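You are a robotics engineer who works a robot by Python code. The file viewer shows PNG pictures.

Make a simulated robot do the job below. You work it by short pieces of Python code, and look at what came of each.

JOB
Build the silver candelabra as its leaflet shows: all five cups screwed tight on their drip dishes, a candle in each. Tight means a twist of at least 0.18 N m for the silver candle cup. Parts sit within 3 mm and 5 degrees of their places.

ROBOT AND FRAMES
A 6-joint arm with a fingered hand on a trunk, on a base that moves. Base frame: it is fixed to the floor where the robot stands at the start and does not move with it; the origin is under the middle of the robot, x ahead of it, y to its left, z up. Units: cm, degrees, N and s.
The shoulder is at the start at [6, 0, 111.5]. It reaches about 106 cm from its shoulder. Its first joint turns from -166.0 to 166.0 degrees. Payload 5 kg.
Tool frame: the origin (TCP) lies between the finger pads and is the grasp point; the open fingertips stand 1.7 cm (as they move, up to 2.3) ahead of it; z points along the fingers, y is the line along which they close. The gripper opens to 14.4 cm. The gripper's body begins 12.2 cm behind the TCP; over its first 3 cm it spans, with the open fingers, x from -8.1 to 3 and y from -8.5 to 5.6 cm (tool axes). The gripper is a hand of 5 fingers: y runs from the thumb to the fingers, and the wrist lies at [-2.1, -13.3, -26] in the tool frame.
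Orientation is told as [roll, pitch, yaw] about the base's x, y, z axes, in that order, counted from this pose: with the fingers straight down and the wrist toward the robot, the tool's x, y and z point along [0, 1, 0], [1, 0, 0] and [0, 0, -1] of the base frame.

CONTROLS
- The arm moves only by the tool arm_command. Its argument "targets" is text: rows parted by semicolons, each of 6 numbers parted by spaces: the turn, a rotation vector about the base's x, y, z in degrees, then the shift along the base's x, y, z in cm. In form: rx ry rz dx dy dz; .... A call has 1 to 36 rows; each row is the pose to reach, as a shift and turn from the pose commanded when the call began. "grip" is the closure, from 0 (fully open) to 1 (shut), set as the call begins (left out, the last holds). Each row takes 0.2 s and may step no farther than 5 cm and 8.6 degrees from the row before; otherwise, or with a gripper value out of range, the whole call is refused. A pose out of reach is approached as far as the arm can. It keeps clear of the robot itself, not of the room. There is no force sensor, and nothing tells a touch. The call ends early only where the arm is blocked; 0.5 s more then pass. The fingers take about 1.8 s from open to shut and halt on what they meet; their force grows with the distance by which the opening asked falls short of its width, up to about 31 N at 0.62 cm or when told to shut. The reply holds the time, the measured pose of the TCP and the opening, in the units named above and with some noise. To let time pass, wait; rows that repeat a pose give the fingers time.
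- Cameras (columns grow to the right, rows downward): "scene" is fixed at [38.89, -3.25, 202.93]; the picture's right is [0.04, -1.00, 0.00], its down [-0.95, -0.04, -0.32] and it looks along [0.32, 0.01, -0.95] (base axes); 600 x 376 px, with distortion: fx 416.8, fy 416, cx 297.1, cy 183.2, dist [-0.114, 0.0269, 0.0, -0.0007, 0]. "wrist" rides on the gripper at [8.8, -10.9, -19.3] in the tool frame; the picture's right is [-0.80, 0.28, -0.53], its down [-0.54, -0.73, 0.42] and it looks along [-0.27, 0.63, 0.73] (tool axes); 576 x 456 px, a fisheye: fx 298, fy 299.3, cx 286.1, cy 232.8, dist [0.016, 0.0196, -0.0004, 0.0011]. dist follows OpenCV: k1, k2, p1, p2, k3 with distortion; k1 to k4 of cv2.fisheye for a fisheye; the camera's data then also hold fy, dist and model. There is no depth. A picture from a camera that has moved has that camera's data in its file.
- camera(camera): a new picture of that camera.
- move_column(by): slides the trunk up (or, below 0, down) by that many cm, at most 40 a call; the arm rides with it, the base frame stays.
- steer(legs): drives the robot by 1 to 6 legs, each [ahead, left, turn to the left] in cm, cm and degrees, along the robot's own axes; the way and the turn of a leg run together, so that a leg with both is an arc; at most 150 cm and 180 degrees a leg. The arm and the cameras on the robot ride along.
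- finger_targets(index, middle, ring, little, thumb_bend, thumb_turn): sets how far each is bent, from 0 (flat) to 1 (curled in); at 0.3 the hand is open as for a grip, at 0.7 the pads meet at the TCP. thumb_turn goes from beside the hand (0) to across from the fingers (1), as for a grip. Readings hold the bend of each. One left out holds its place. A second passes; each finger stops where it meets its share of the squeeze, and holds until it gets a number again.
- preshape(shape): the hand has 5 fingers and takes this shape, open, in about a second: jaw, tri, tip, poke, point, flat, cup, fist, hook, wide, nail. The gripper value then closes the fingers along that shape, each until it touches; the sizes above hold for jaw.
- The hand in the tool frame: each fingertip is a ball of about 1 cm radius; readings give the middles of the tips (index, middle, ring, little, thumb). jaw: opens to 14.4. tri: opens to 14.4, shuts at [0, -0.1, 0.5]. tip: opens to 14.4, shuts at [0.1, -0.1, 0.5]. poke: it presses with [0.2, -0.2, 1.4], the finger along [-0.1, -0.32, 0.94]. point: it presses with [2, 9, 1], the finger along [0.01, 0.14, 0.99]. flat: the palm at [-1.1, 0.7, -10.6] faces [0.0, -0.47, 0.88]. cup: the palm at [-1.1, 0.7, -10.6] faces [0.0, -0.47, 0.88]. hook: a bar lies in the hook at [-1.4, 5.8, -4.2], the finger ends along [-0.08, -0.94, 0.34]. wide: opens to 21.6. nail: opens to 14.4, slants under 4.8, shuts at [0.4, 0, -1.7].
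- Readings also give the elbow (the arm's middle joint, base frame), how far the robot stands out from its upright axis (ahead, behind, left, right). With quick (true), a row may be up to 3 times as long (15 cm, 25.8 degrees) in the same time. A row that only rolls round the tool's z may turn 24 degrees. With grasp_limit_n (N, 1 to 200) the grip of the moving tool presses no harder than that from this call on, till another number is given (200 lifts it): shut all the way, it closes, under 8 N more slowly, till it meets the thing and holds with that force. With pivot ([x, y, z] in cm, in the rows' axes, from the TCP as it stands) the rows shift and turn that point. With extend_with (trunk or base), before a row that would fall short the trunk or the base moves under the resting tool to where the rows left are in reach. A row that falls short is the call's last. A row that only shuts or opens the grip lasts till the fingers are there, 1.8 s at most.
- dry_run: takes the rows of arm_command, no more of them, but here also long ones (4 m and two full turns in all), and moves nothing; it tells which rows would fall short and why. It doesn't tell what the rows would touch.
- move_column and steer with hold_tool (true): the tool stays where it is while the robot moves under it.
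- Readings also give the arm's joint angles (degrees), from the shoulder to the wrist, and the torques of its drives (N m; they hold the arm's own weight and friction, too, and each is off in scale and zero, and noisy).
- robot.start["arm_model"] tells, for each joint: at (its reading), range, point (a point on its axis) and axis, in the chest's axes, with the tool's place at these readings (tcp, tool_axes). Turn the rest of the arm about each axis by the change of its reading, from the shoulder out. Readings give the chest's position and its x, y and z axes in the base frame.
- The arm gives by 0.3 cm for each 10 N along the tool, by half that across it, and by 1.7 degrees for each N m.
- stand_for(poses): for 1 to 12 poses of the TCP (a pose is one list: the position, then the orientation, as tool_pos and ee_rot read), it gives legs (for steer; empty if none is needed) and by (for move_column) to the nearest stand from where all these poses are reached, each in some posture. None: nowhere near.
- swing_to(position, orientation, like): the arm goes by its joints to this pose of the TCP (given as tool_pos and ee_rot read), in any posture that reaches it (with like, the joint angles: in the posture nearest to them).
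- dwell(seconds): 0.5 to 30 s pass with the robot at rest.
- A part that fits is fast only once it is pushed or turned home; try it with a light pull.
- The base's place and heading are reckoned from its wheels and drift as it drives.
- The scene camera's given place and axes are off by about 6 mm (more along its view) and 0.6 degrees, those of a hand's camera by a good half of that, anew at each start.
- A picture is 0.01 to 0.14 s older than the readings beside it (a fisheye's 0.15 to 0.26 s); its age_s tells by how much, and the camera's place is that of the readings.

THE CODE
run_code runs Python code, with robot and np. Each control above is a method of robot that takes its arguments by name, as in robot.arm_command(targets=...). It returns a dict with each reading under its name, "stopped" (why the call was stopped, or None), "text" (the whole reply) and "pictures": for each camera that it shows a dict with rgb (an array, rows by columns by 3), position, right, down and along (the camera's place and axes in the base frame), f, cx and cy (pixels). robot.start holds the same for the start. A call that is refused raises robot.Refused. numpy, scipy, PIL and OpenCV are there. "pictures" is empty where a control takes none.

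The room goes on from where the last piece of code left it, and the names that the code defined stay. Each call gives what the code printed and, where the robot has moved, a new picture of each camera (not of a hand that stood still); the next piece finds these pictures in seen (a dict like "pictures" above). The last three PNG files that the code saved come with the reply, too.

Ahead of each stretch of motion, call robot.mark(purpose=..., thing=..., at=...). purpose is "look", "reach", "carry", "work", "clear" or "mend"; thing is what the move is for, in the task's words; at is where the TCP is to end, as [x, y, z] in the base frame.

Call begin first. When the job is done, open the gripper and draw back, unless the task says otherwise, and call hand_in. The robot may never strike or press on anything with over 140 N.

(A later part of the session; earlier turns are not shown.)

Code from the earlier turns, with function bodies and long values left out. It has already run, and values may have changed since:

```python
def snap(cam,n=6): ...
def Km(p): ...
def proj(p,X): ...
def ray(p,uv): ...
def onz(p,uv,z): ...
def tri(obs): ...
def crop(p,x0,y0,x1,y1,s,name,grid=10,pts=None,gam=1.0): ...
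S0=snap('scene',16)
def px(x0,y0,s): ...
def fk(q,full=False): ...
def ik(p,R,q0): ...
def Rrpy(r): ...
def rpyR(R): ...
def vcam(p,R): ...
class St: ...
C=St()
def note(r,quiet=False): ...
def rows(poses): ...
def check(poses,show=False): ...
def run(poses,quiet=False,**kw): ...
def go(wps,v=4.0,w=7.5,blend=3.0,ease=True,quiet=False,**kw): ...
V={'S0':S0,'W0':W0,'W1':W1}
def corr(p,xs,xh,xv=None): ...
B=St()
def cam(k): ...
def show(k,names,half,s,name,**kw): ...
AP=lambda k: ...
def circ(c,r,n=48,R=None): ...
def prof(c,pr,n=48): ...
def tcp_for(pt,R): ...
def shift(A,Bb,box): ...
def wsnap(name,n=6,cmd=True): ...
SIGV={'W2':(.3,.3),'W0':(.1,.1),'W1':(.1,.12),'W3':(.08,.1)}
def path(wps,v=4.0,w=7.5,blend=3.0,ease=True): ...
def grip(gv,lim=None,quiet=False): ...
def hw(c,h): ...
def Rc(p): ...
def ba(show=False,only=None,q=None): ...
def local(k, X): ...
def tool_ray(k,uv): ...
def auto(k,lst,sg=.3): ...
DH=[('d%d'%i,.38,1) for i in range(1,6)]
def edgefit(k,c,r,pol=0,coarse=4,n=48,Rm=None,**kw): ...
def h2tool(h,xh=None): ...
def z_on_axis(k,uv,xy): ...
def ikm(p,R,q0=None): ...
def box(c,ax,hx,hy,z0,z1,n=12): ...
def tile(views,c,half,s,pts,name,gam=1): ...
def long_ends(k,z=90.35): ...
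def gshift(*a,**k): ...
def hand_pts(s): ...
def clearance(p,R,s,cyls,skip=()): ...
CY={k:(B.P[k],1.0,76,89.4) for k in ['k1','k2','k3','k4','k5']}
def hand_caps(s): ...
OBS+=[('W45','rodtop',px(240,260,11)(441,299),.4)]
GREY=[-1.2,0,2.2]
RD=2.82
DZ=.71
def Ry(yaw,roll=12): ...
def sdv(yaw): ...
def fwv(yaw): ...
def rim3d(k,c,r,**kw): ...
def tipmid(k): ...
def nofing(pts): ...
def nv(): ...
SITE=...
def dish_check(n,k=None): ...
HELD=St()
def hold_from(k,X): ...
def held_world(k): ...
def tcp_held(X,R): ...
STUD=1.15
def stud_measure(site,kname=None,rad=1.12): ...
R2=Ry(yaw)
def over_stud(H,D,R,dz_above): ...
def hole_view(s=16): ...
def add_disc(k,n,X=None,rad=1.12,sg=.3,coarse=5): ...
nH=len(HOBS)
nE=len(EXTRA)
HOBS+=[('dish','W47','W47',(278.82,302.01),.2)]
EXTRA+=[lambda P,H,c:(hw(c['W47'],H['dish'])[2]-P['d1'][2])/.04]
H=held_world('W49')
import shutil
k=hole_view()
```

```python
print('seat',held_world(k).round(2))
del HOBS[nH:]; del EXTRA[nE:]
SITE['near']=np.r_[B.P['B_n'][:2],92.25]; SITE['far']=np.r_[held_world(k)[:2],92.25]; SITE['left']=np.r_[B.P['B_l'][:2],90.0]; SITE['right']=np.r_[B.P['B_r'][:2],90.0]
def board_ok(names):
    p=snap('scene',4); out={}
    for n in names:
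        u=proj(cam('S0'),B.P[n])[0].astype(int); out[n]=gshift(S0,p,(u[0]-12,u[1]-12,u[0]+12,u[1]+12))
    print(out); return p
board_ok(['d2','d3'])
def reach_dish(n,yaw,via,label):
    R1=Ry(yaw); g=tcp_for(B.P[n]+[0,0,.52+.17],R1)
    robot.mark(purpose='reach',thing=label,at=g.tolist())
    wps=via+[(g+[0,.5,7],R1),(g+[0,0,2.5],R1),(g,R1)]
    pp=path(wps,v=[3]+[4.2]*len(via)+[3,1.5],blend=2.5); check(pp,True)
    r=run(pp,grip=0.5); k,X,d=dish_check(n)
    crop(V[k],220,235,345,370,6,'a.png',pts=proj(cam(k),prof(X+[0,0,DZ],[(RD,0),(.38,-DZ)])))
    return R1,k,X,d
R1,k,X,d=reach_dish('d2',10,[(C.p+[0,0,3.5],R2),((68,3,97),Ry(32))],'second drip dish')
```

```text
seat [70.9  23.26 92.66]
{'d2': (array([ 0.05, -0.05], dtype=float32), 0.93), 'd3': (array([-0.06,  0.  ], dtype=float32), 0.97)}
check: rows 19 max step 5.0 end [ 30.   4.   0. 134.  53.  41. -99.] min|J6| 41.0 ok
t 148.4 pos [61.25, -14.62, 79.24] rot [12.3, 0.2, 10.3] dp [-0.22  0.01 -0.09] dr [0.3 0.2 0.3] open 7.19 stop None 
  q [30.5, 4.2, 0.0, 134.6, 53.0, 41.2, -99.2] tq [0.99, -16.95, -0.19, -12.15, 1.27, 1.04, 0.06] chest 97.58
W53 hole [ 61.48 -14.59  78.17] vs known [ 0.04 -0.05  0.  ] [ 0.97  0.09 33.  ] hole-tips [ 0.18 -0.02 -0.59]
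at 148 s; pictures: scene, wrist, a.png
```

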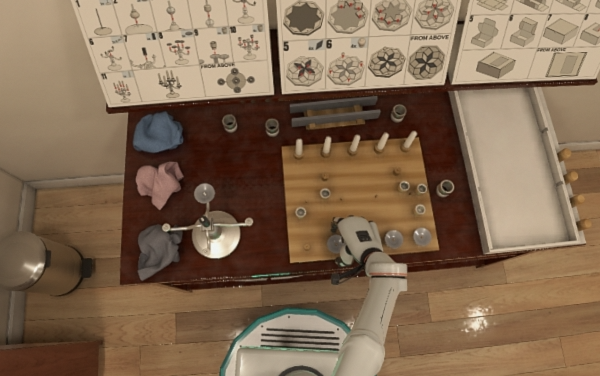

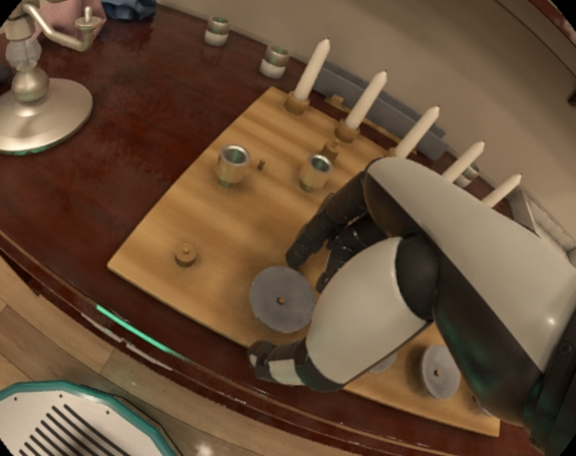

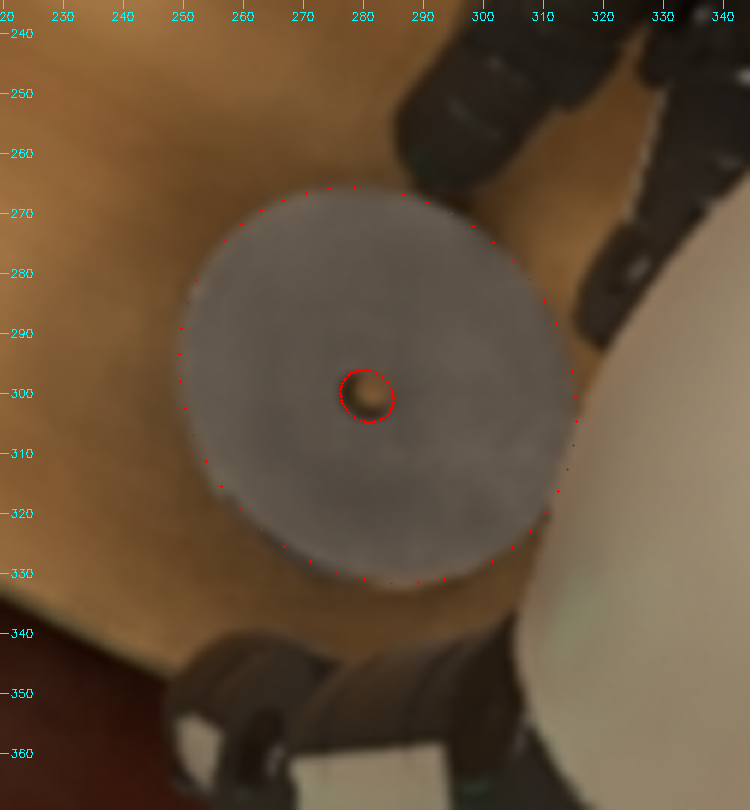

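```python
def take_dish(n,R1):
    r=grip(1.0,8); print(r['fingertips'])
    k=nv(); wsnap(k); h=edgefit(k,B.P[n],.38,1); print(h); hold_from(k,onz(cam(k),h[0],B.P[n][2])); print('held',HELD.t.round(2))
def carry_plan(site,yaw,via,R1,off=4.3,extra=.9):
    R2=Ry(yaw); tgt=tcp_held(SITE[site]+off*sdv(yaw)+[0,0,STUD+extra],R2)
    wps=[(C.p+[0,0,1.5],R1),(C.p+[0,1.5,8],R1)]+via+[(tgt+2.2*sdv(yaw)+[0,0,.6],R2),(tgt,R2)]
    pp=path(wps,v=[1,3]+[4]*len(via)+[4,3],blend=2); check(pp,True); return R2,pp
take_dish('d2',R1)
R2,pp=carry_plan('near',-35,[((56,0,95),Ry(-8))],R1)
```

```text
t 150.1 pos [61.28, -14.6, 79.23] rot [12.3, 0.2, 10.4] dp [-0.19  0.03 -0.1 ] dr [0.3 0.2 0.4] open 5.18 stop None 
  q [30.4, 4.2, 0.0, 134.6, 53.1, 41.2, -99.2] tq [1.55, -17.02, -0.03, -11.62, 1.25, 1.0, -0.07] chest 97.58
[[0.04, 3.48, 0.42], [-1.35, -0.67, -7.37], [-3.54, -1.0, -8.5], [-5.14, -1.01, -9.41], [-0.03, -3.71, 0.39]]
(array([280.54443136, 301.4930858 ]), np.float64(0.9554842702369252), np.float64(0.1434780959505442), 32)
held [-0.19  0.08  1.03]
check: rows 17 max step 30.4 end [-52. -19.   0. 131. -63.  73.  90.] min|J6| 38.0 ok
at 150 s; pictures: scene, wrist
```

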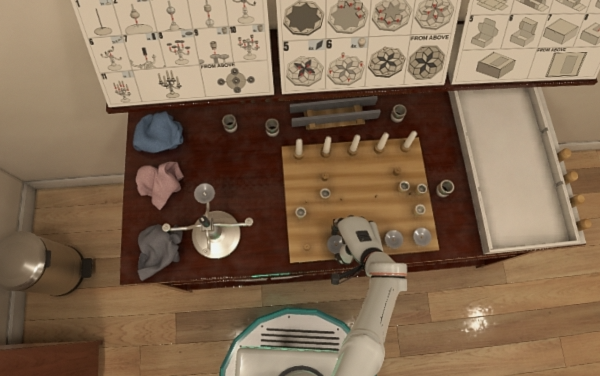

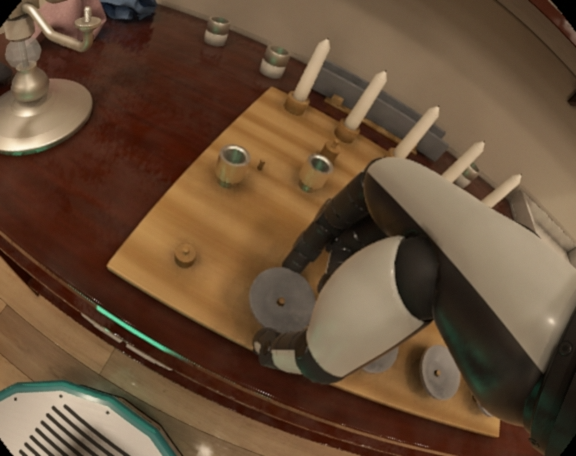

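```python
def carry_plan(site,yaw,via,R1,off=4.3,extra=.9,vm=4):
    R2=Ry(yaw); tgt=tcp_held(SITE[site]+off*sdv(yaw)+[0,0,STUD+extra],R2)
    wps=[(C.p+[0,0,1.5],R1),(C.p+[0,1.5,8],R1)]+via+[(tgt+2.2*sdv(yaw)+[0,0,.6],R2),(tgt,R2)]
    pp=path(wps,v=[1,3]+[vm]*len(via)+[vm,3],blend=2); check(pp,True); return R2,pp
R2,pp=carry_plan('near',-35,[((58,0,96),Ry(-5))],R1,vm=2.8)
print(robot.dry_run(targets=rows(pp))['text'])
robot.mark(purpose='carry',thing='second drip dish',at=tcp_held(SITE['near']+[0,0,.45],R2).tolist())
r=run(pp); print(r['fingertips'])
k,H,D=stud_measure('near')
```

```text
check: rows 21 max step 22.1 end [-52. -19.   0. 131. -63.  73.  90.] min|J6| 39.0 ok
would fall short: row 11, 12, 13, 14, 15, 16, 17, 18, 19, 20, 21 (row 11: the arm would meet the robot's body; short by 0.7 cm and 1.0 degrees; another posture of the arm reaches the last pose; with extend_with the robot looks for a place from which the rows are in reach)
fingertips at the last pose, as now bent (base frame): [[55.1, 15.7, 94.8], [50.1, 15.6, 102.2], [48.4, 13.9, 102.8], [47.4, 12.4, 103.4], [49.2, 19.8, 94.9]]
t 152.8 pos [57.52, 0.48, 95.77] rot [12.2, 0.0, -5.8] dp [  5.19 -17.09   0.42] dr [ 0.2 -0.1 29.2] open 5.19 stop None 
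  q [-0.7, -30.7, 0.0, 139.0, 0.1, 39.2, -6.0] tq [0.73, -6.27, 0.16, -16.9, 0.21, -1.95, 0.12] chest 97.58
[[0.04, 3.48, 0.42], [-1.2, -0.29, -8.35], [-3.58, -0.61, -9.35], [-5.2, -0.85, -10.04], [-0.03, -3.71, 0.39]]
W55 hole shift px [-0.7  1.2] [ 0.79  0.17 48.  ] rim vs hole px [-0.4 -1. ] [ 1.02  0.27 22.  ]
  disc [54.81 21.49 92.25] vs site [-0.06  0.43  0.  ] [ 1.09  0.2  10.  ] disc-hole [-0.93 15.28 -2.28]
at 153 s; pictures: scene, wrist, a.png
```

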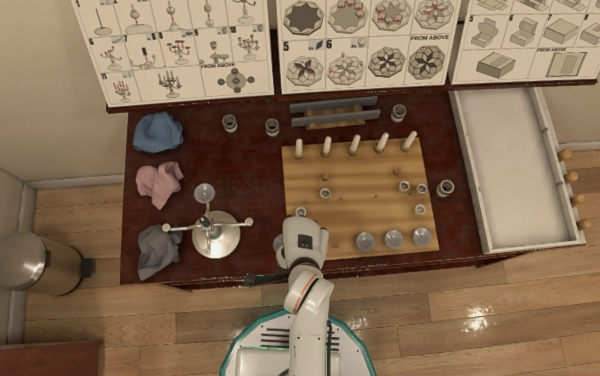

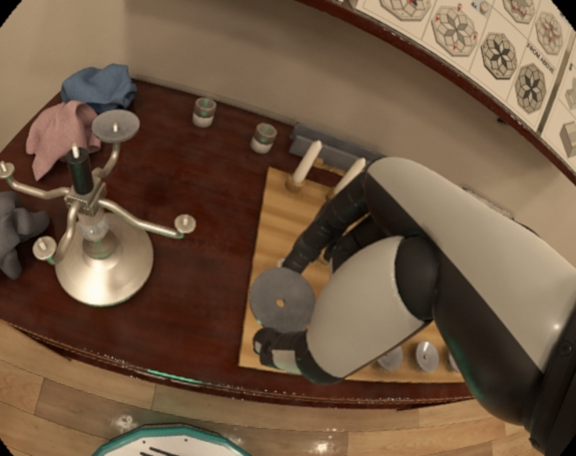

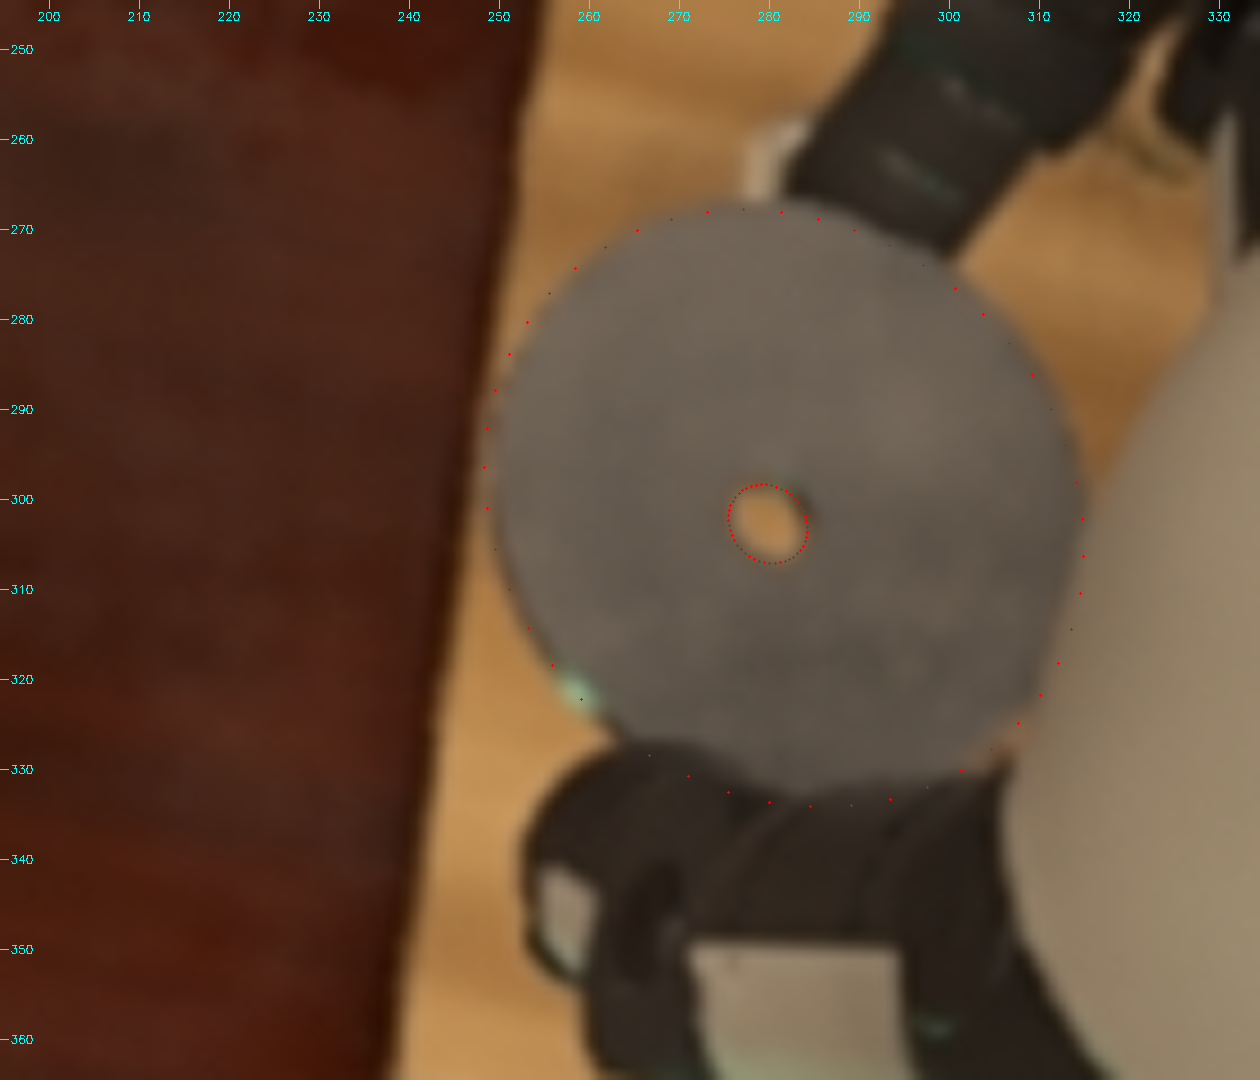

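```python
print(r['text'])
d0=robot.dry_run(targets='0 0 0 0 0 0'); print(d0)
print([np.round(p,2) for p,R in pp[9:12]],[rpyR(R).round(1) for p,R in pp[9:12]])
print(V['W55']['raw'])
```

```text
time: 152.8
tool_pos: [57.52, 0.48, 95.77]
ee_rot: [12.2, 0.0, -5.8]
opening: 5.19
shape: tip
bend: [0.56, 1.0, 1.0, 1.0, 0.55, 1.0]
fingertips: [[0.04, 3.48, 0.42], [-1.2, -0.29, -8.35], [-3.58, -0.61, -9.35], [-5.2, -0.85, -10.04], [-0.03, -3.71, 0.39]]
joint angles: [-0.7, -30.7, 0.0, 139.0, 0.1, 39.2, -6.0]
joint torques: [0.73, -6.27, 0.16, -16.9, 0.21, -1.95, 0.12]
elbow: [3.47, -6.05, 130.14]
out of reach, approached as far as the arm can: row 11 (row 11: the arm would meet the robot's body; short by 0.9 cm and 1.0 degrees)
joints allow a turn about the tool's z of: [0.0, 0.0]
trunk travel left (down, up): [-38.4, 20.6]
robot x, y, heading: [11.96, -6.07, 0.0]
stands out: [52.6, 31.9, 31.9, 31.9]
chest position: [12.22, -6.09, 97.58]
chest axes: [[1.0, 0.0012, 0.0], [-0.0012, 1.0, -0.0004], [0.0, 0.0004, 1.0]]
{'stopped': None, 'text': 'every row is in reach\nfingertips at the last pose, as now bent (base frame): [[61.1, 0.2, 95.2], [57.0, -2.4, 103.5], [56.5, -4.9, 104.0], [56.1, -6.6, 104.5], [54.0, 1.0, 95.3]]', 'every row is in reach': '', 'fingertips at the last pose, as now bent (base frame)': [[61.1, 0.2, 95.2], [57.0, -2.4, 103.5], [56.5, -4.9, 104.0], [56.1, -6.6, 104.5], [54.0, 1.0, 95.3]], 'pictures': {}}
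[array([58.27, -1.03, 95.29]), array([57.44,  1.27, 95.98]), array([56.37,  3.7 , 95.99])] [array([12. ,  0. , -3.8]), array([12. ,  0. , -7.4]), array([ 12.,   0., -12.])]
(array([57.52,  0.48, 95.77]), array([57.48023664,  0.41634259, 95.61157987]), array([52.33107646, 17.57178639, 95.34876367]))
at 153 s; pictures: scene, wrist
```

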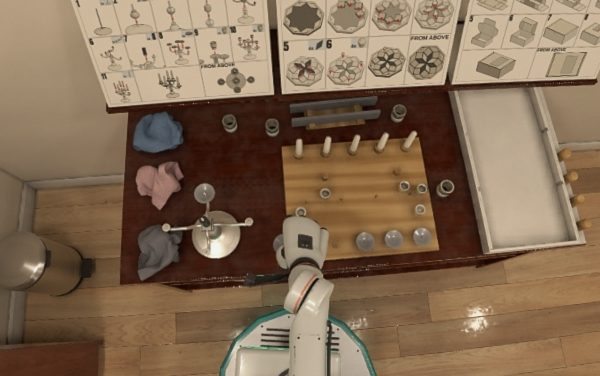

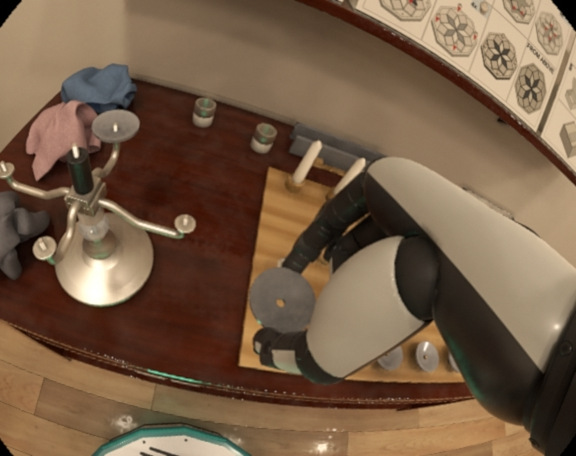

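```python
def sync():
    d0=robot.dry_run(targets='0 0 0 0 0 0'); F=np.array(d0['fingertips at the last pose, as now bent (base frame)']); T=np.array(C.last['fingertips'])
    Rm=Rrpy(C.last['ee_rot']); C.R=Rm; C.p=(F-T@Rm.T).mean(0); print('sync',C.p.round(2),C.last['tool_pos'])
sync()
def dry(poses):
    t=robot.dry_run(targets=rows(poses[:36]))['text']; return 'every row is in reach' in t, t.split('\n')[0][:230]
def run(poses,quiet=False,**kw):
    assert check(poses)
    while poses:
        ch=poses[:36]; poses=poses[36:]
        ok,t=dry(ch); assert ok,t
        r=robot.arm_command(targets=rows(ch),**kw); kw.pop('grip',None)
        C.p,C.R=ch[-1][0].copy(),ch[-1][1].copy(); note(r,quiet)
        if r['stopped'] or 'out of reach' in r['text']: print(r['text']); sync(); raise RuntimeError('short or stopped')
    return r
for yaw in (-35,-45):
  for via in ([((60,7,96),Ry(-10)),((56.5,14,96),Ry(-22))],[((61,8,96),Ry(-8)),((57,16,96),Ry(-25))]):
    R2=Ry(yaw); tgt=tcp_held(SITE['near']+4.3*sdv(yaw)+[0,0,STUD+.9],R2)
    pp=path(via+[(tgt,R2)],v=2.8,blend=2); check(pp,True); print(yaw,dry(pp))
```

```text
sync [57.65  0.49 95.66] [57.52, 0.48, 95.77]
check: rows 12 max step 14.6 end [-52. -19.   0. 131. -63.  73.  90.] min|J6| 37.0 ok
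-35 (True, 'every row is in reach')
check: rows 12 max step 17.9 end [-52. -19.   0. 131. -63.  73.  90.] min|J6| 37.0 ok
-35 (True, 'every row is in reach')
check: rows 13 max step 15.3 end [-56. -15.   0. 128. -65.  82.  97.] min|J6| 37.0 ok
-45 (True, 'every row is in reach')
check: rows 13 max step 17.9 end [-56. -15.   0. 128. -65.  82.  97.] min|J6| 37.0 ok
-45 (True, 'every row is in reach')
at 153 s; pictures: scene, wrist
```

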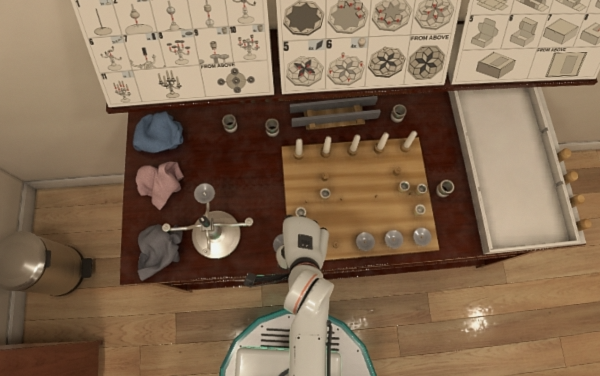

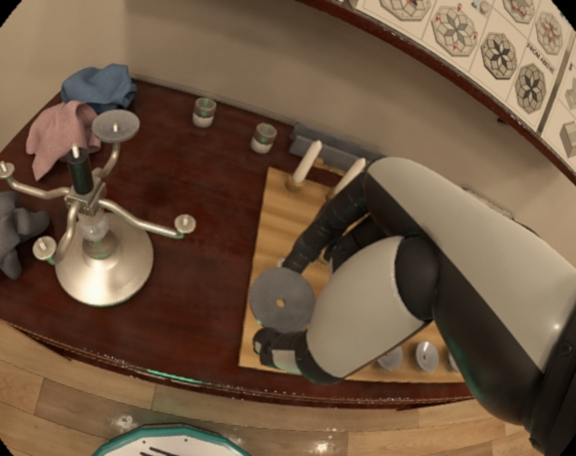

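```python
yaw=-35; R2=Ry(yaw); tgt=tcp_held(SITE['near']+4.3*sdv(yaw)+[0,0,STUD+.9],R2)
robot.mark(purpose='carry',thing='second drip dish',at=tcp_held(SITE['near']+[0,0,.45],R2).tolist())
r=go([((60,7,96),Ry(-10)),((56.3,13.5,96),Ry(-22)),(tgt,R2)],v=2.8,blend=2)
def stud_measure(site,rad=1.12,pol=-1):
    k=nv(); wsnap(k); cm=cam(k)
    H0=held_world(k); rim=edgefit(k,H0+[0,0,DZ],RD,0,coarse=2,n=72,mask=nofing); h=edgefit(k,H0,.36,0,coarse=2)
    H=H0
    u=edgefit(k,SITE[site],rad,pol,coarse=5); D=onz(cm,u[0],SITE[site][2])
    print(k,'hole shift px',(h[0]-proj(cm,H0)[0]).round(1),np.round(h[1:],2),'rim shift px',(rim[0]-proj(cm,H+[0,0,DZ])[0]).round(1),np.round(rim[1:],2))
    print('  disc',D.round(2),'vs site',(D-SITE[site]).round(2),np.round(u[1:],2),'disc-hole',(D-H).round(2))
    pts=np.vstack([prof(H,[(.38,0),(RD,DZ)]),prof(D,[(rad,0),(.25,STUD)],24)])
    crop(V[k],195,245,335,365,9,'a.png',pts=proj(cm,pts))
    return k,H,D
k,H,D=stud_measure('near')
```

```text
t 155.8 pos [52.25, 17.67, 95.46] rot [11.9, 0.2, -35.4] dp [-0.08  0.1   0.11] dr [ 0.   0.2 -0.4] open 5.19 stop None 
  q [-52.8, -19.3, 0.0, 131.2, -62.6, 73.5, 90.2] tq [1.28, -9.31, 0.2, -14.62, -2.56, -0.69, 0.1] chest 97.5
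W56 hole shift px [-0.5  0.7] [ 0.88  0.16 48.  ] rim shift px [0.8 1.8] [ 1.05  0.25 32.  ]
  disc [55.04 20.8  92.25] vs site [ 0.16 -0.27  0.  ] [ 0.98  0.18 30.  ] disc-hole [ 2.68  3.22 -2.08]
at 156 s; pictures: scene, wrist, a.png
```

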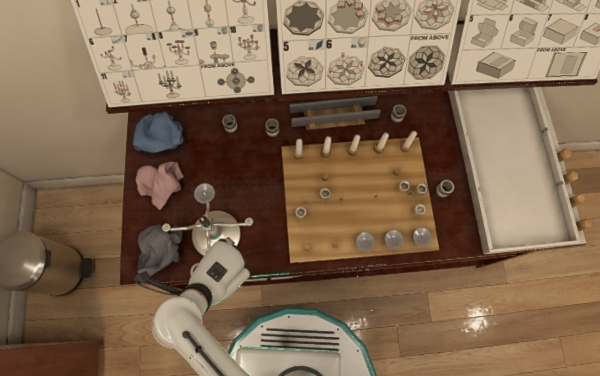

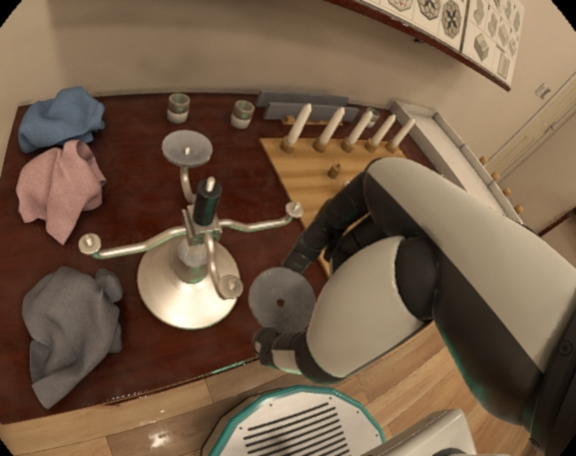

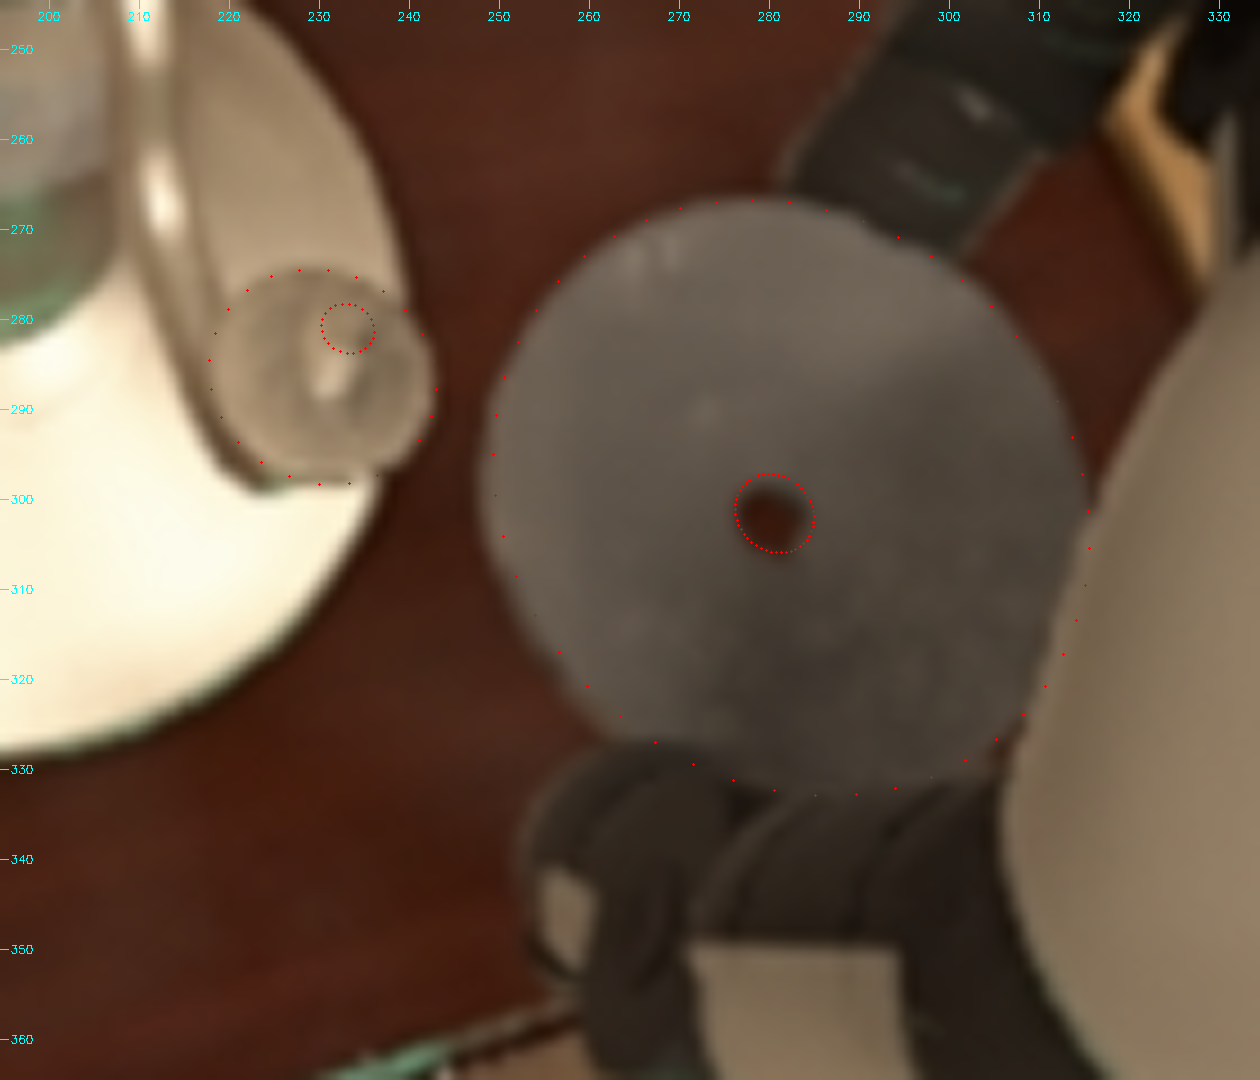

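```python
crop(V[k],70,120,320,310,5.5,'b.png',pts=proj(cam(k),[B.P['rodtop'],SITE['left'],SITE['right'],SITE['far']+[0,0,STUD],SITE['near']]))
for s in ('left','right'):
    u=edgefit(k,SITE[s],1.12,-1); print(s,(onz(cam(k),u[0],SITE[s][2])-SITE[s]).round(2),np.round(u[1:],2))
u=edgefit(k,SITE['far']+[0,0,.45+DZ],RD,-1,chan=GREY); print('fardish',(onz(cam(k),u[0],92.66+DZ)-SITE['far']).round(2),np.round(u[1:],2))
for z in (92.25,92.7): print(z,onz(cam('S46'),px(150,175,10)(557,762),z).round(2),onz(cam(k),proj(cam(k),D)[0],z).round(2))
```

```text
left [ 0.23 -0.36  0.  ] [ 1.01  0.18 48.  ]
right [ 0.07 -0.3   0.  ] [ 1.01  0.15 42.  ]
fardish [ 0.18 -0.36  1.12] [ 1.01  0.24 48.  ]
92.25 [55.2  21.33 92.25] [55.04 20.8  92.25]
92.7 [55.13 21.23 92.7 ] [54.88 20.93 92.7 ]
at 156 s; pictures: b.png
```

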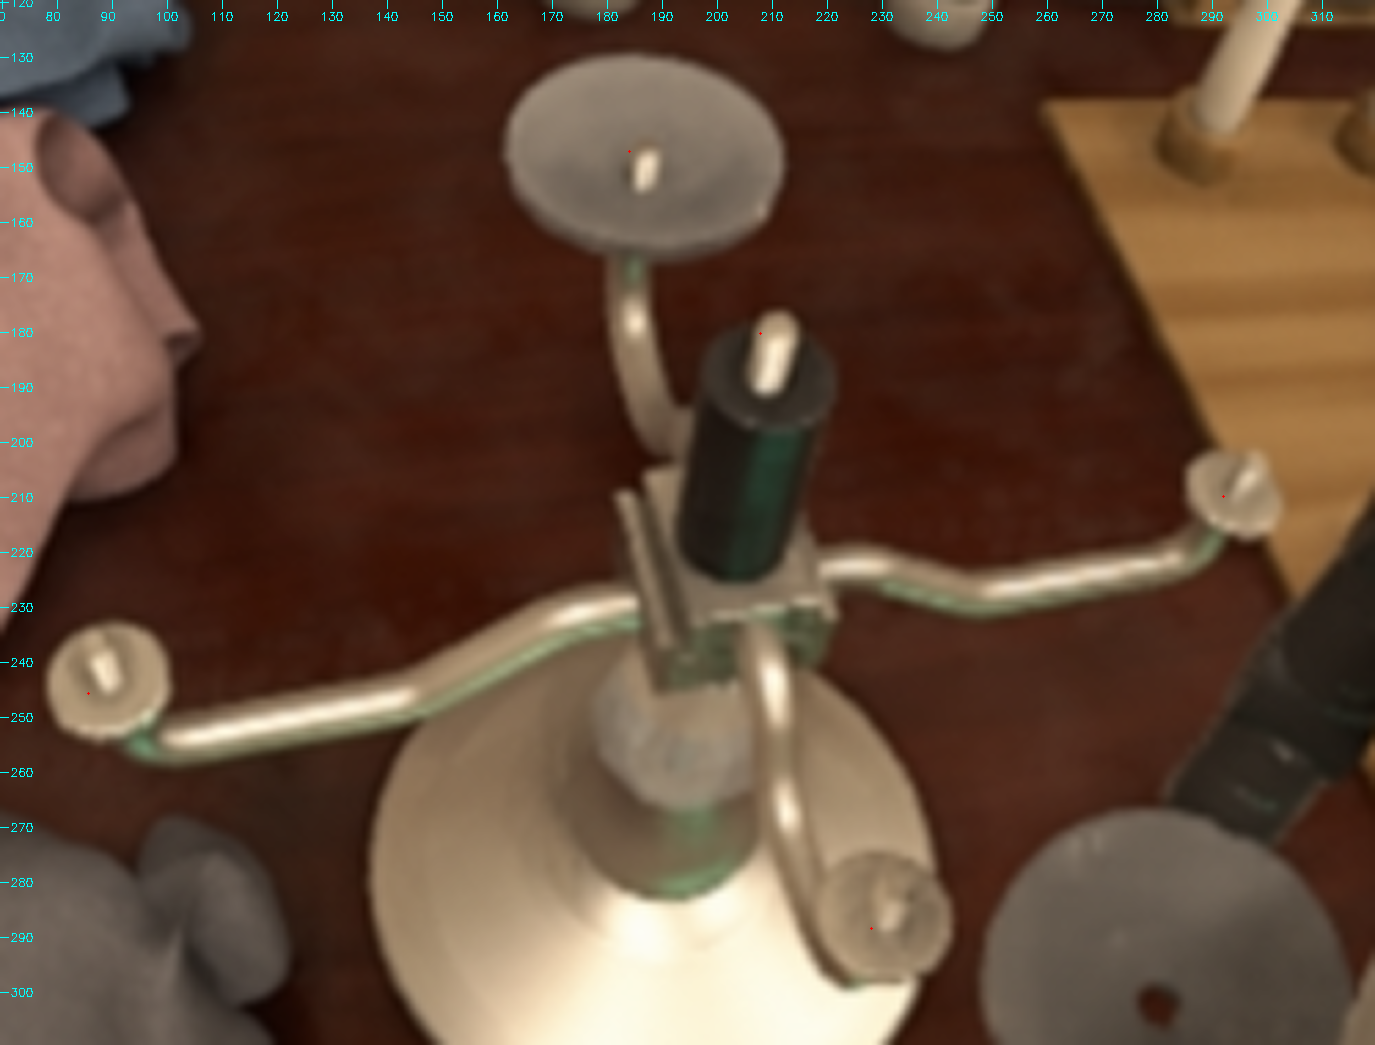

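```python
r=over_stud(H,D,R2,.35); k=hole_view()
```

```text
t 157.5 pos [54.92, 20.79, 94.74] rot [11.9, 0.2, -35.4] dp [-0.09 -0.   -0.02] dr [ 0.   0.2 -0.4] open 5.19 stop None 
  q [-52.4, -11.6, 0.0, 125.7, -62.6, 71.4, 92.2] tq [1.17, -12.31, 0.1, -14.24, -2.53, -0.78, 0.05] chest 97.5
W57 hole shift [-0.4  0.5] [ 1.01  0.12 41.  ] [0.04, 3.36, 0.53] [-0.03, -3.71, 0.39]
at 158 s; pictures: scene, wrist, a.png
```

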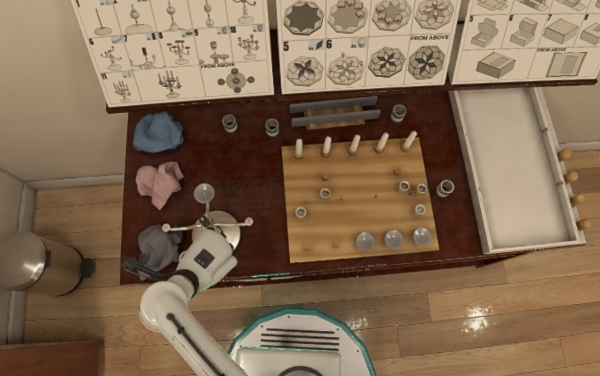

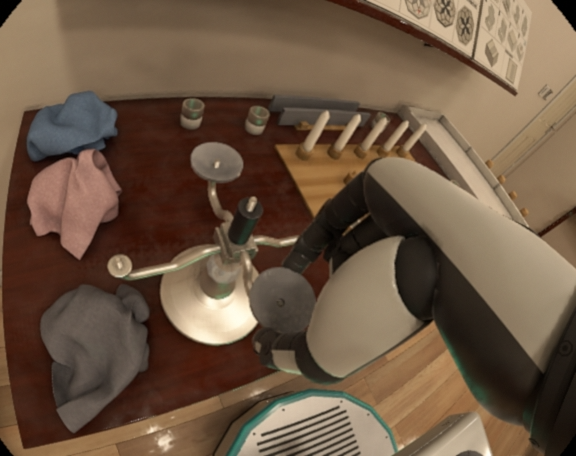

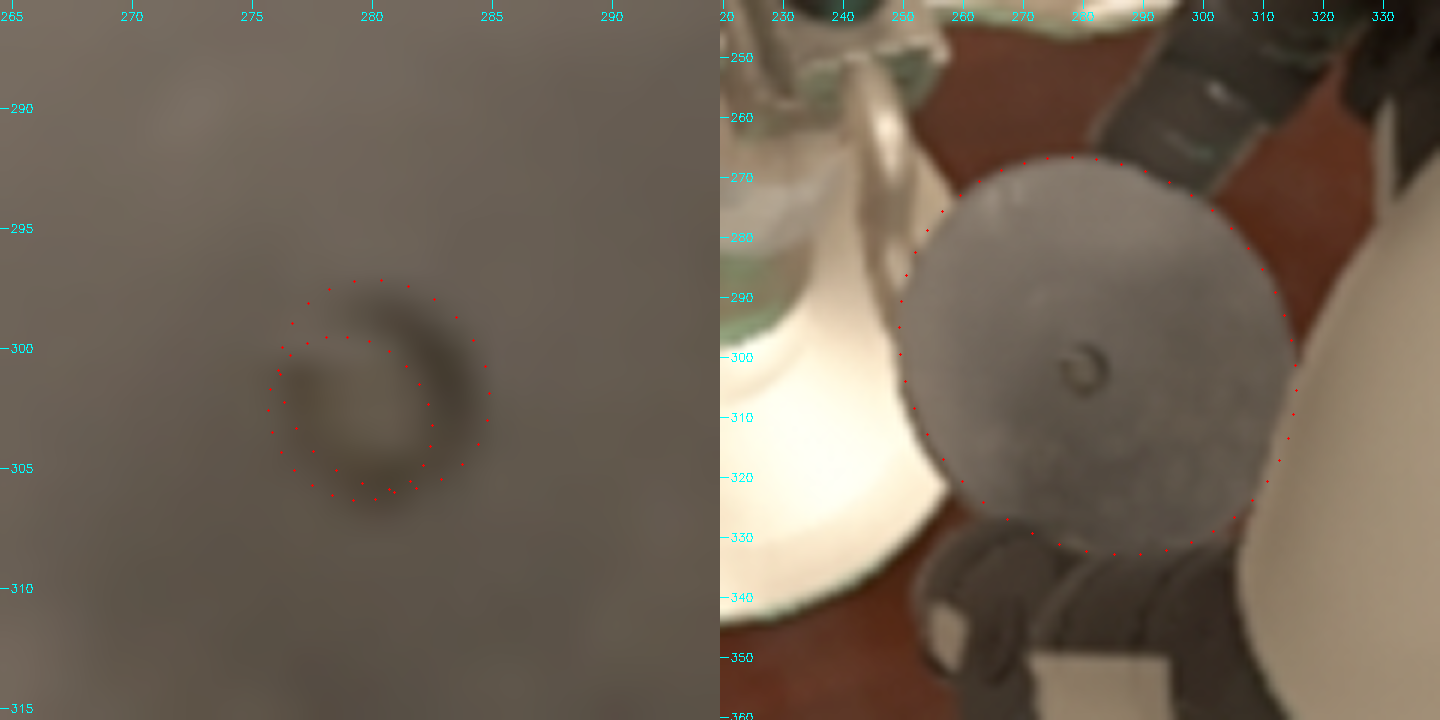

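```python
import inspect
p=C.p+[0,0,-1.0]
robot.mark(purpose='carry',thing='drip dish 2',at=p.tolist())
r=go([(p,R2)],v=.5)
k0=hole_view()
robot.mark(purpose='clear',thing='drip dish 2',at=(p+[0,0,3.5]).tolist())
r=grip(0.5)
k=hole_view()
print(held_world(k), SITE['near'])
```

```text
t 158.8 pos [55.01, 20.84, 93.78] rot [11.9, 0.2, -35.4] dp [-0.    0.05  0.02] dr [ 0.   0.2 -0.4] open 5.07 stop None 
  q [-52.3, -11.0, 0.0, 126.5, -62.7, 70.0, 93.6] tq [0.91, -13.11, 0.22, -14.53, -2.49, -0.6, -0.02] chest 97.5
W58 hole shift [0.3 1.8] [ 0.78  0.32 43.  ] [0.02, 3.39, 0.6] [-0.03, -3.71, 0.39]
t 160.5 pos [55.02, 20.84, 93.79] rot [11.9, 0.2, -35.4] dp [0.01 0.05 0.03] dr [ 0.   0.2 -0.4] open 7.12 stop None 
  q [-52.3, -11.0, 0.0, 126.5, -62.7, 70.0, 93.6] tq [0.81, -12.74, 0.16, -14.41, -2.39, -0.58, -0.04] chest 97.5
W59 hole shift [0.3 2. ] [ 0.82  0.21 43.  ] [0.05, 4.67, 0.55] [0.0, -4.75, 0.3]
[55.07709208 20.76571562 92.70357605] [54.87933539 21.06743277 92.25      ]
at 161 s; pictures: scene, wrist, a.png
```

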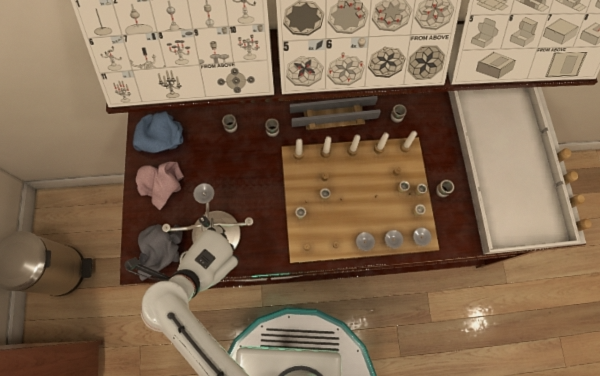

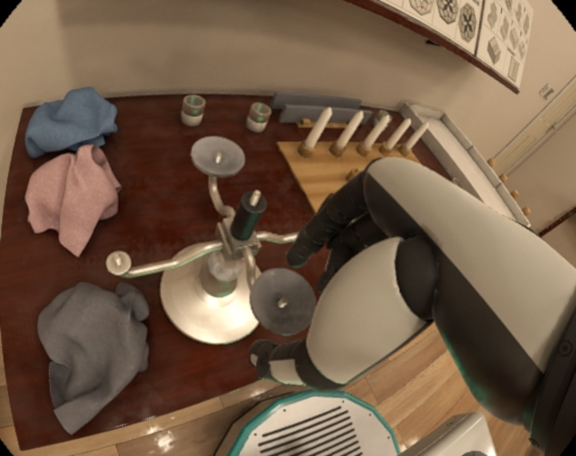

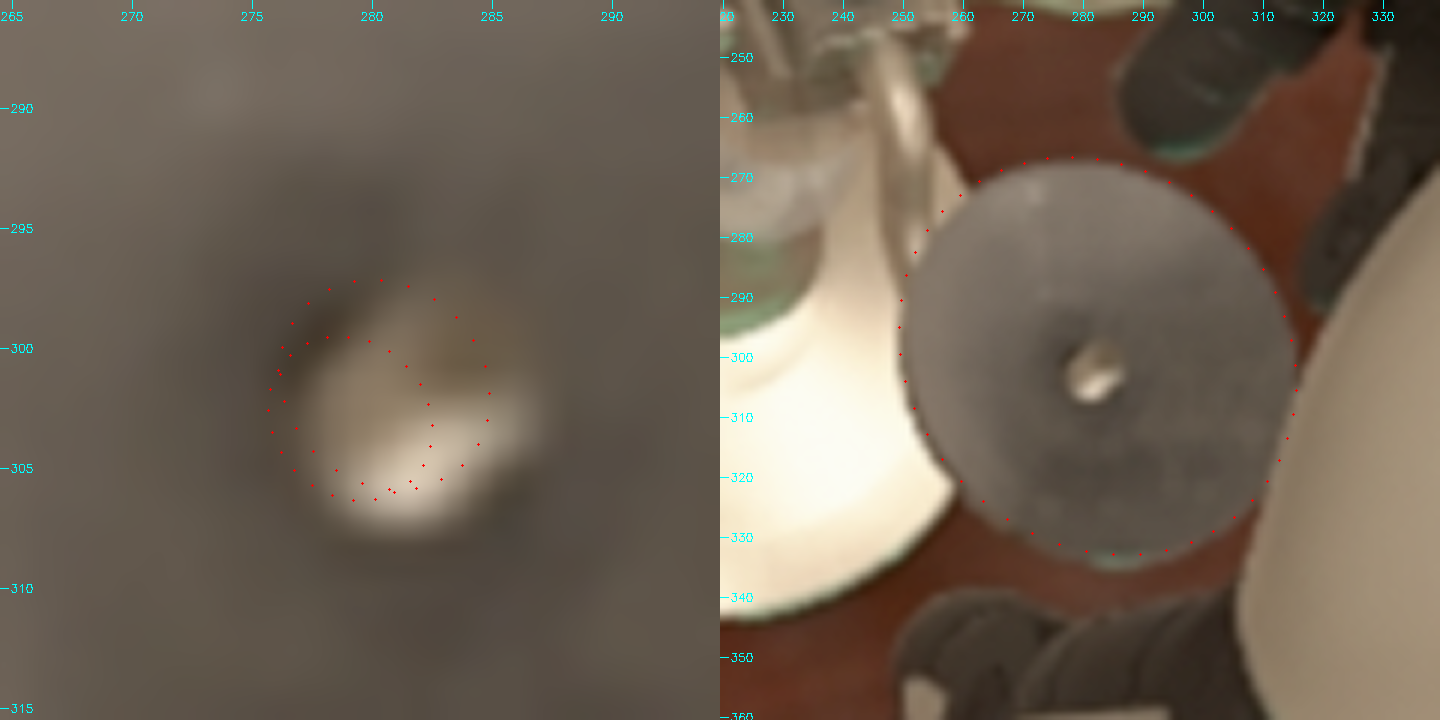

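```python
via=[(C.p+[0,0,4.0],R2),(np.array([55.5,14,101.0]),Ry(-20)),(np.array([58,-4,97.5]),Ry(0))]
R1,k,X,d=reach_dish('d3',15,via,'drip dish 3')
```

```text
check: rows 21 max step 24.3 end [  40.   14.    0.  121.   42.   53. -106.] min|J6| 44.0 ok
Traceback (most recent call last):
  File "code96", line 2, in <module>
    R1,k,X,d=reach_dish('d3',15,via,'drip dish 3')
             ~~~~~~~~~~^^^^^^^^^^^^^^^^^^^^^^^^^^^
  File "code85", line 16, in reach_dish
    r=run(pp,grip=0.5); k,X,d=dish_check(n)
  File "code89", line 12, in run
    ok,t=dry(ch); assert ok,t
                         ^^
AssertionError: would fall short: row 6, 7, 8, 9, 10, 11, 12, 13, 14, 15, 16, 17, 18, 19, 20, 21 (row 6: the arm would meet the robot's body; short by 1.1 cm and 1.0 degrees; another posture of the arm reaches the last pose; with extend_with the
at 161 s; pictures: scene, wrist
```

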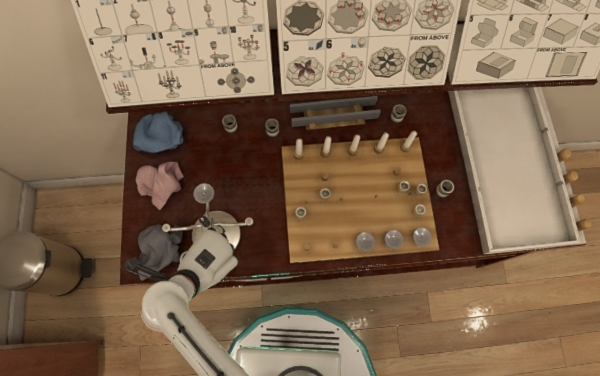

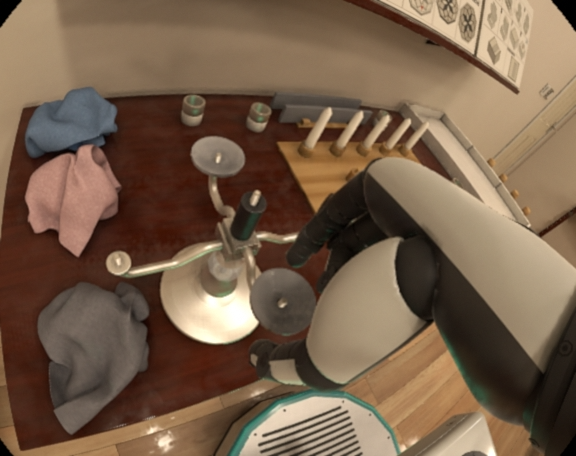

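```python
def asm():
    d={'rod':(np.array([62.88,22.2,0]),.35,90,97.3),'sleeve':(np.array([62.88,22.2,0]),1.1,88,96.0),'stem':(np.array([62.88,22.2,0]),2.2,76,90.5)}
    for s in ('near','far','left','right'): d['s_'+s]=(SITE[s],1.15,85,SITE[s][2]+1.2)
    for s in DISHES: d['d_'+s]=(SITE[s],RD,SITE[s][2],SITE[s][2]+1.15)
    for s in CUPSON: d['c_'+s]=(SITE[s],1.6,SITE[s][2],SITE[s][2]+4.7)
    for s in CANDON: d['k_'+s]=(SITE[s],1.0,SITE[s][2],SITE[s][2]+15)
    return d
DISHES=['near','far']; CUPSON=[]; CANDON=[]
def pclear(pp,s,cy,skip=()):
    print([ (i,)+clearance(p,R,s,cy,skip) for i,(p,R) in enumerate(pp)])
via=[(C.p+[0,0,3.2],R2),(np.array([58,11,97.2]),Ry(-25)),(np.array([62,-4,94]),Ry(0))]
R1=Ry(15); g=tcp_for(B.P['d3']+[0,0,.69],R1)
pp=path(via+[(g+[0,.5,7],R1),(g+[0,0,2.5],R1),(g,R1)],v=[3]+[4.2]*len(via)+[3,1.5],blend=2.5)
print(dry(pp)); pclear(pp,.5,{**asm(),**CY})
```

```text
(True, 'every row is in reach')
[(0, np.float64(0.3), 's_near', 0), (1, np.float64(2.13), 'd_near', 0), (2, np.float64(3.11), 'd_near', 10), (3, np.float64(6.0), 'd_near', 10), (4, np.float64(5.84), 's_right', 0), (5, np.float64(6.69), 's_right', 0), (6, np.float64(8.97), 's_right', 0), (7, np.float64(12.02), 's_right', 0), (8, np.float64(12.67), 'c1', 0), (9, np.float64(12.52), 'c1', 0), (10, np.float64(13.34), 'c1', 0), (11, np.float64(13.63), 'c2', 0), (12, np.float64(14.43), 'c2', 0), (13, np.float64(11.91), 'c5', 8), (14, np.float64(10.31), 'c5', 8), (15, np.float64(9.59), 'c5', 8), (16, np.float64(9.34), 'c5', 8), (17, np.float64(9.26), 'c5', 8), (18, np.float64(9.25), 'c5', 8), (19, np.float64(9.25), 'c5', 8)]
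at 161 s; pictures: scene, wrist
```

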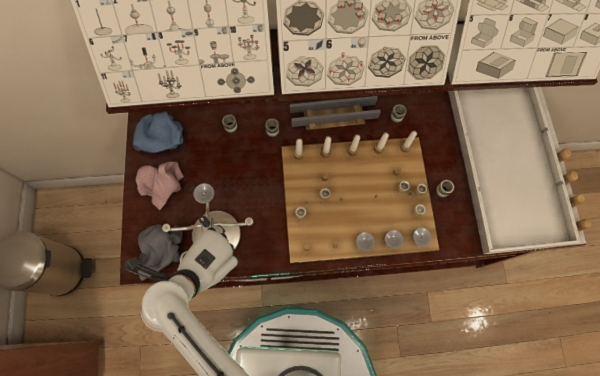

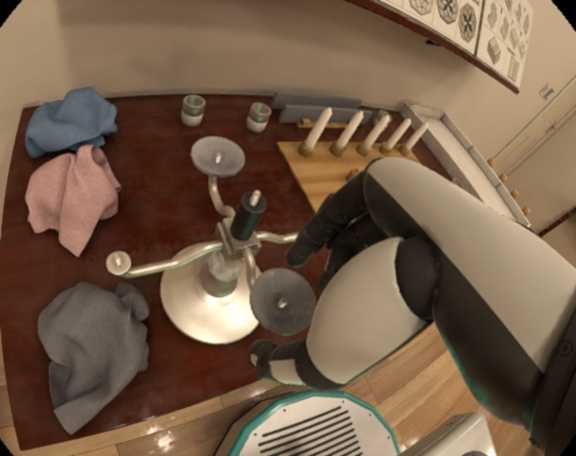

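```python
pclear(pp,4.7,{**asm(),**CY})
assert min(clearance(p,R,4.7,{**asm(),**CY})[0] for p,R in pp)>0.5
R1,k,X,d=reach_dish('d3',15,via,'drip dish 3')
```

```text
[(0, np.float64(1.16), 'd_near', 10), (1, np.float64(2.24), 'd_near', 10), (2, np.float64(2.48), 'd_near', 10), (3, np.float64(4.51), 'd_near', 10), (4, np.float64(4.89), 's_right', 0), (5, np.float64(6.49), 's_right', 0), (6, np.float64(9.1), 's_right', 0), (7, np.float64(12.1), 's_right', 0), (8, np.float64(11.27), 'c1', 0), (9, np.float64(10.88), 'c1', 0), (10, np.float64(11.3), 'c2', 0), (11, np.float64(11.35), 'c2', 0), (12, np.float64(12.28), 'c2', 0), (13, np.float64(11.91), 'c5', 8), (14, np.float64(10.31), 'c5', 8), (15, np.float64(9.59), 'c5', 8), (16, np.float64(9.34), 'c5', 8), (17, np.float64(9.26), 'c5', 8), (18, np.float64(9.25), 'c5', 8), (19, np.float64(9.25), 'c5', 8)]
check: rows 20 max step 30.2 end [  40.   14.    0.  121.   42.   53. -106.] min|J6| 35.0 ok
t 165.8 pos [62.59, -23.31, 79.46] rot [11.8, 0.1, 14.6] dp [-0.03  0.04  0.07] dr [-0.2  0.  -0.4] open 7.13 stop None 
  q [39.6, 13.3, 0.0, 122.1, 42.2, 51.9, -105.2] tq [0.73, -21.49, 0.24, -11.68, 1.65, 1.14, 0.06] chest 97.47
W60 hole [ 62.53 -23.21  78.23] vs known [-0.07  0.04  0.  ] [ 1.04  0.09 31.  ] hole-tips [-0.07  0.09 -0.72]
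at 166 s; pictures: scene, wrist, a.png
```

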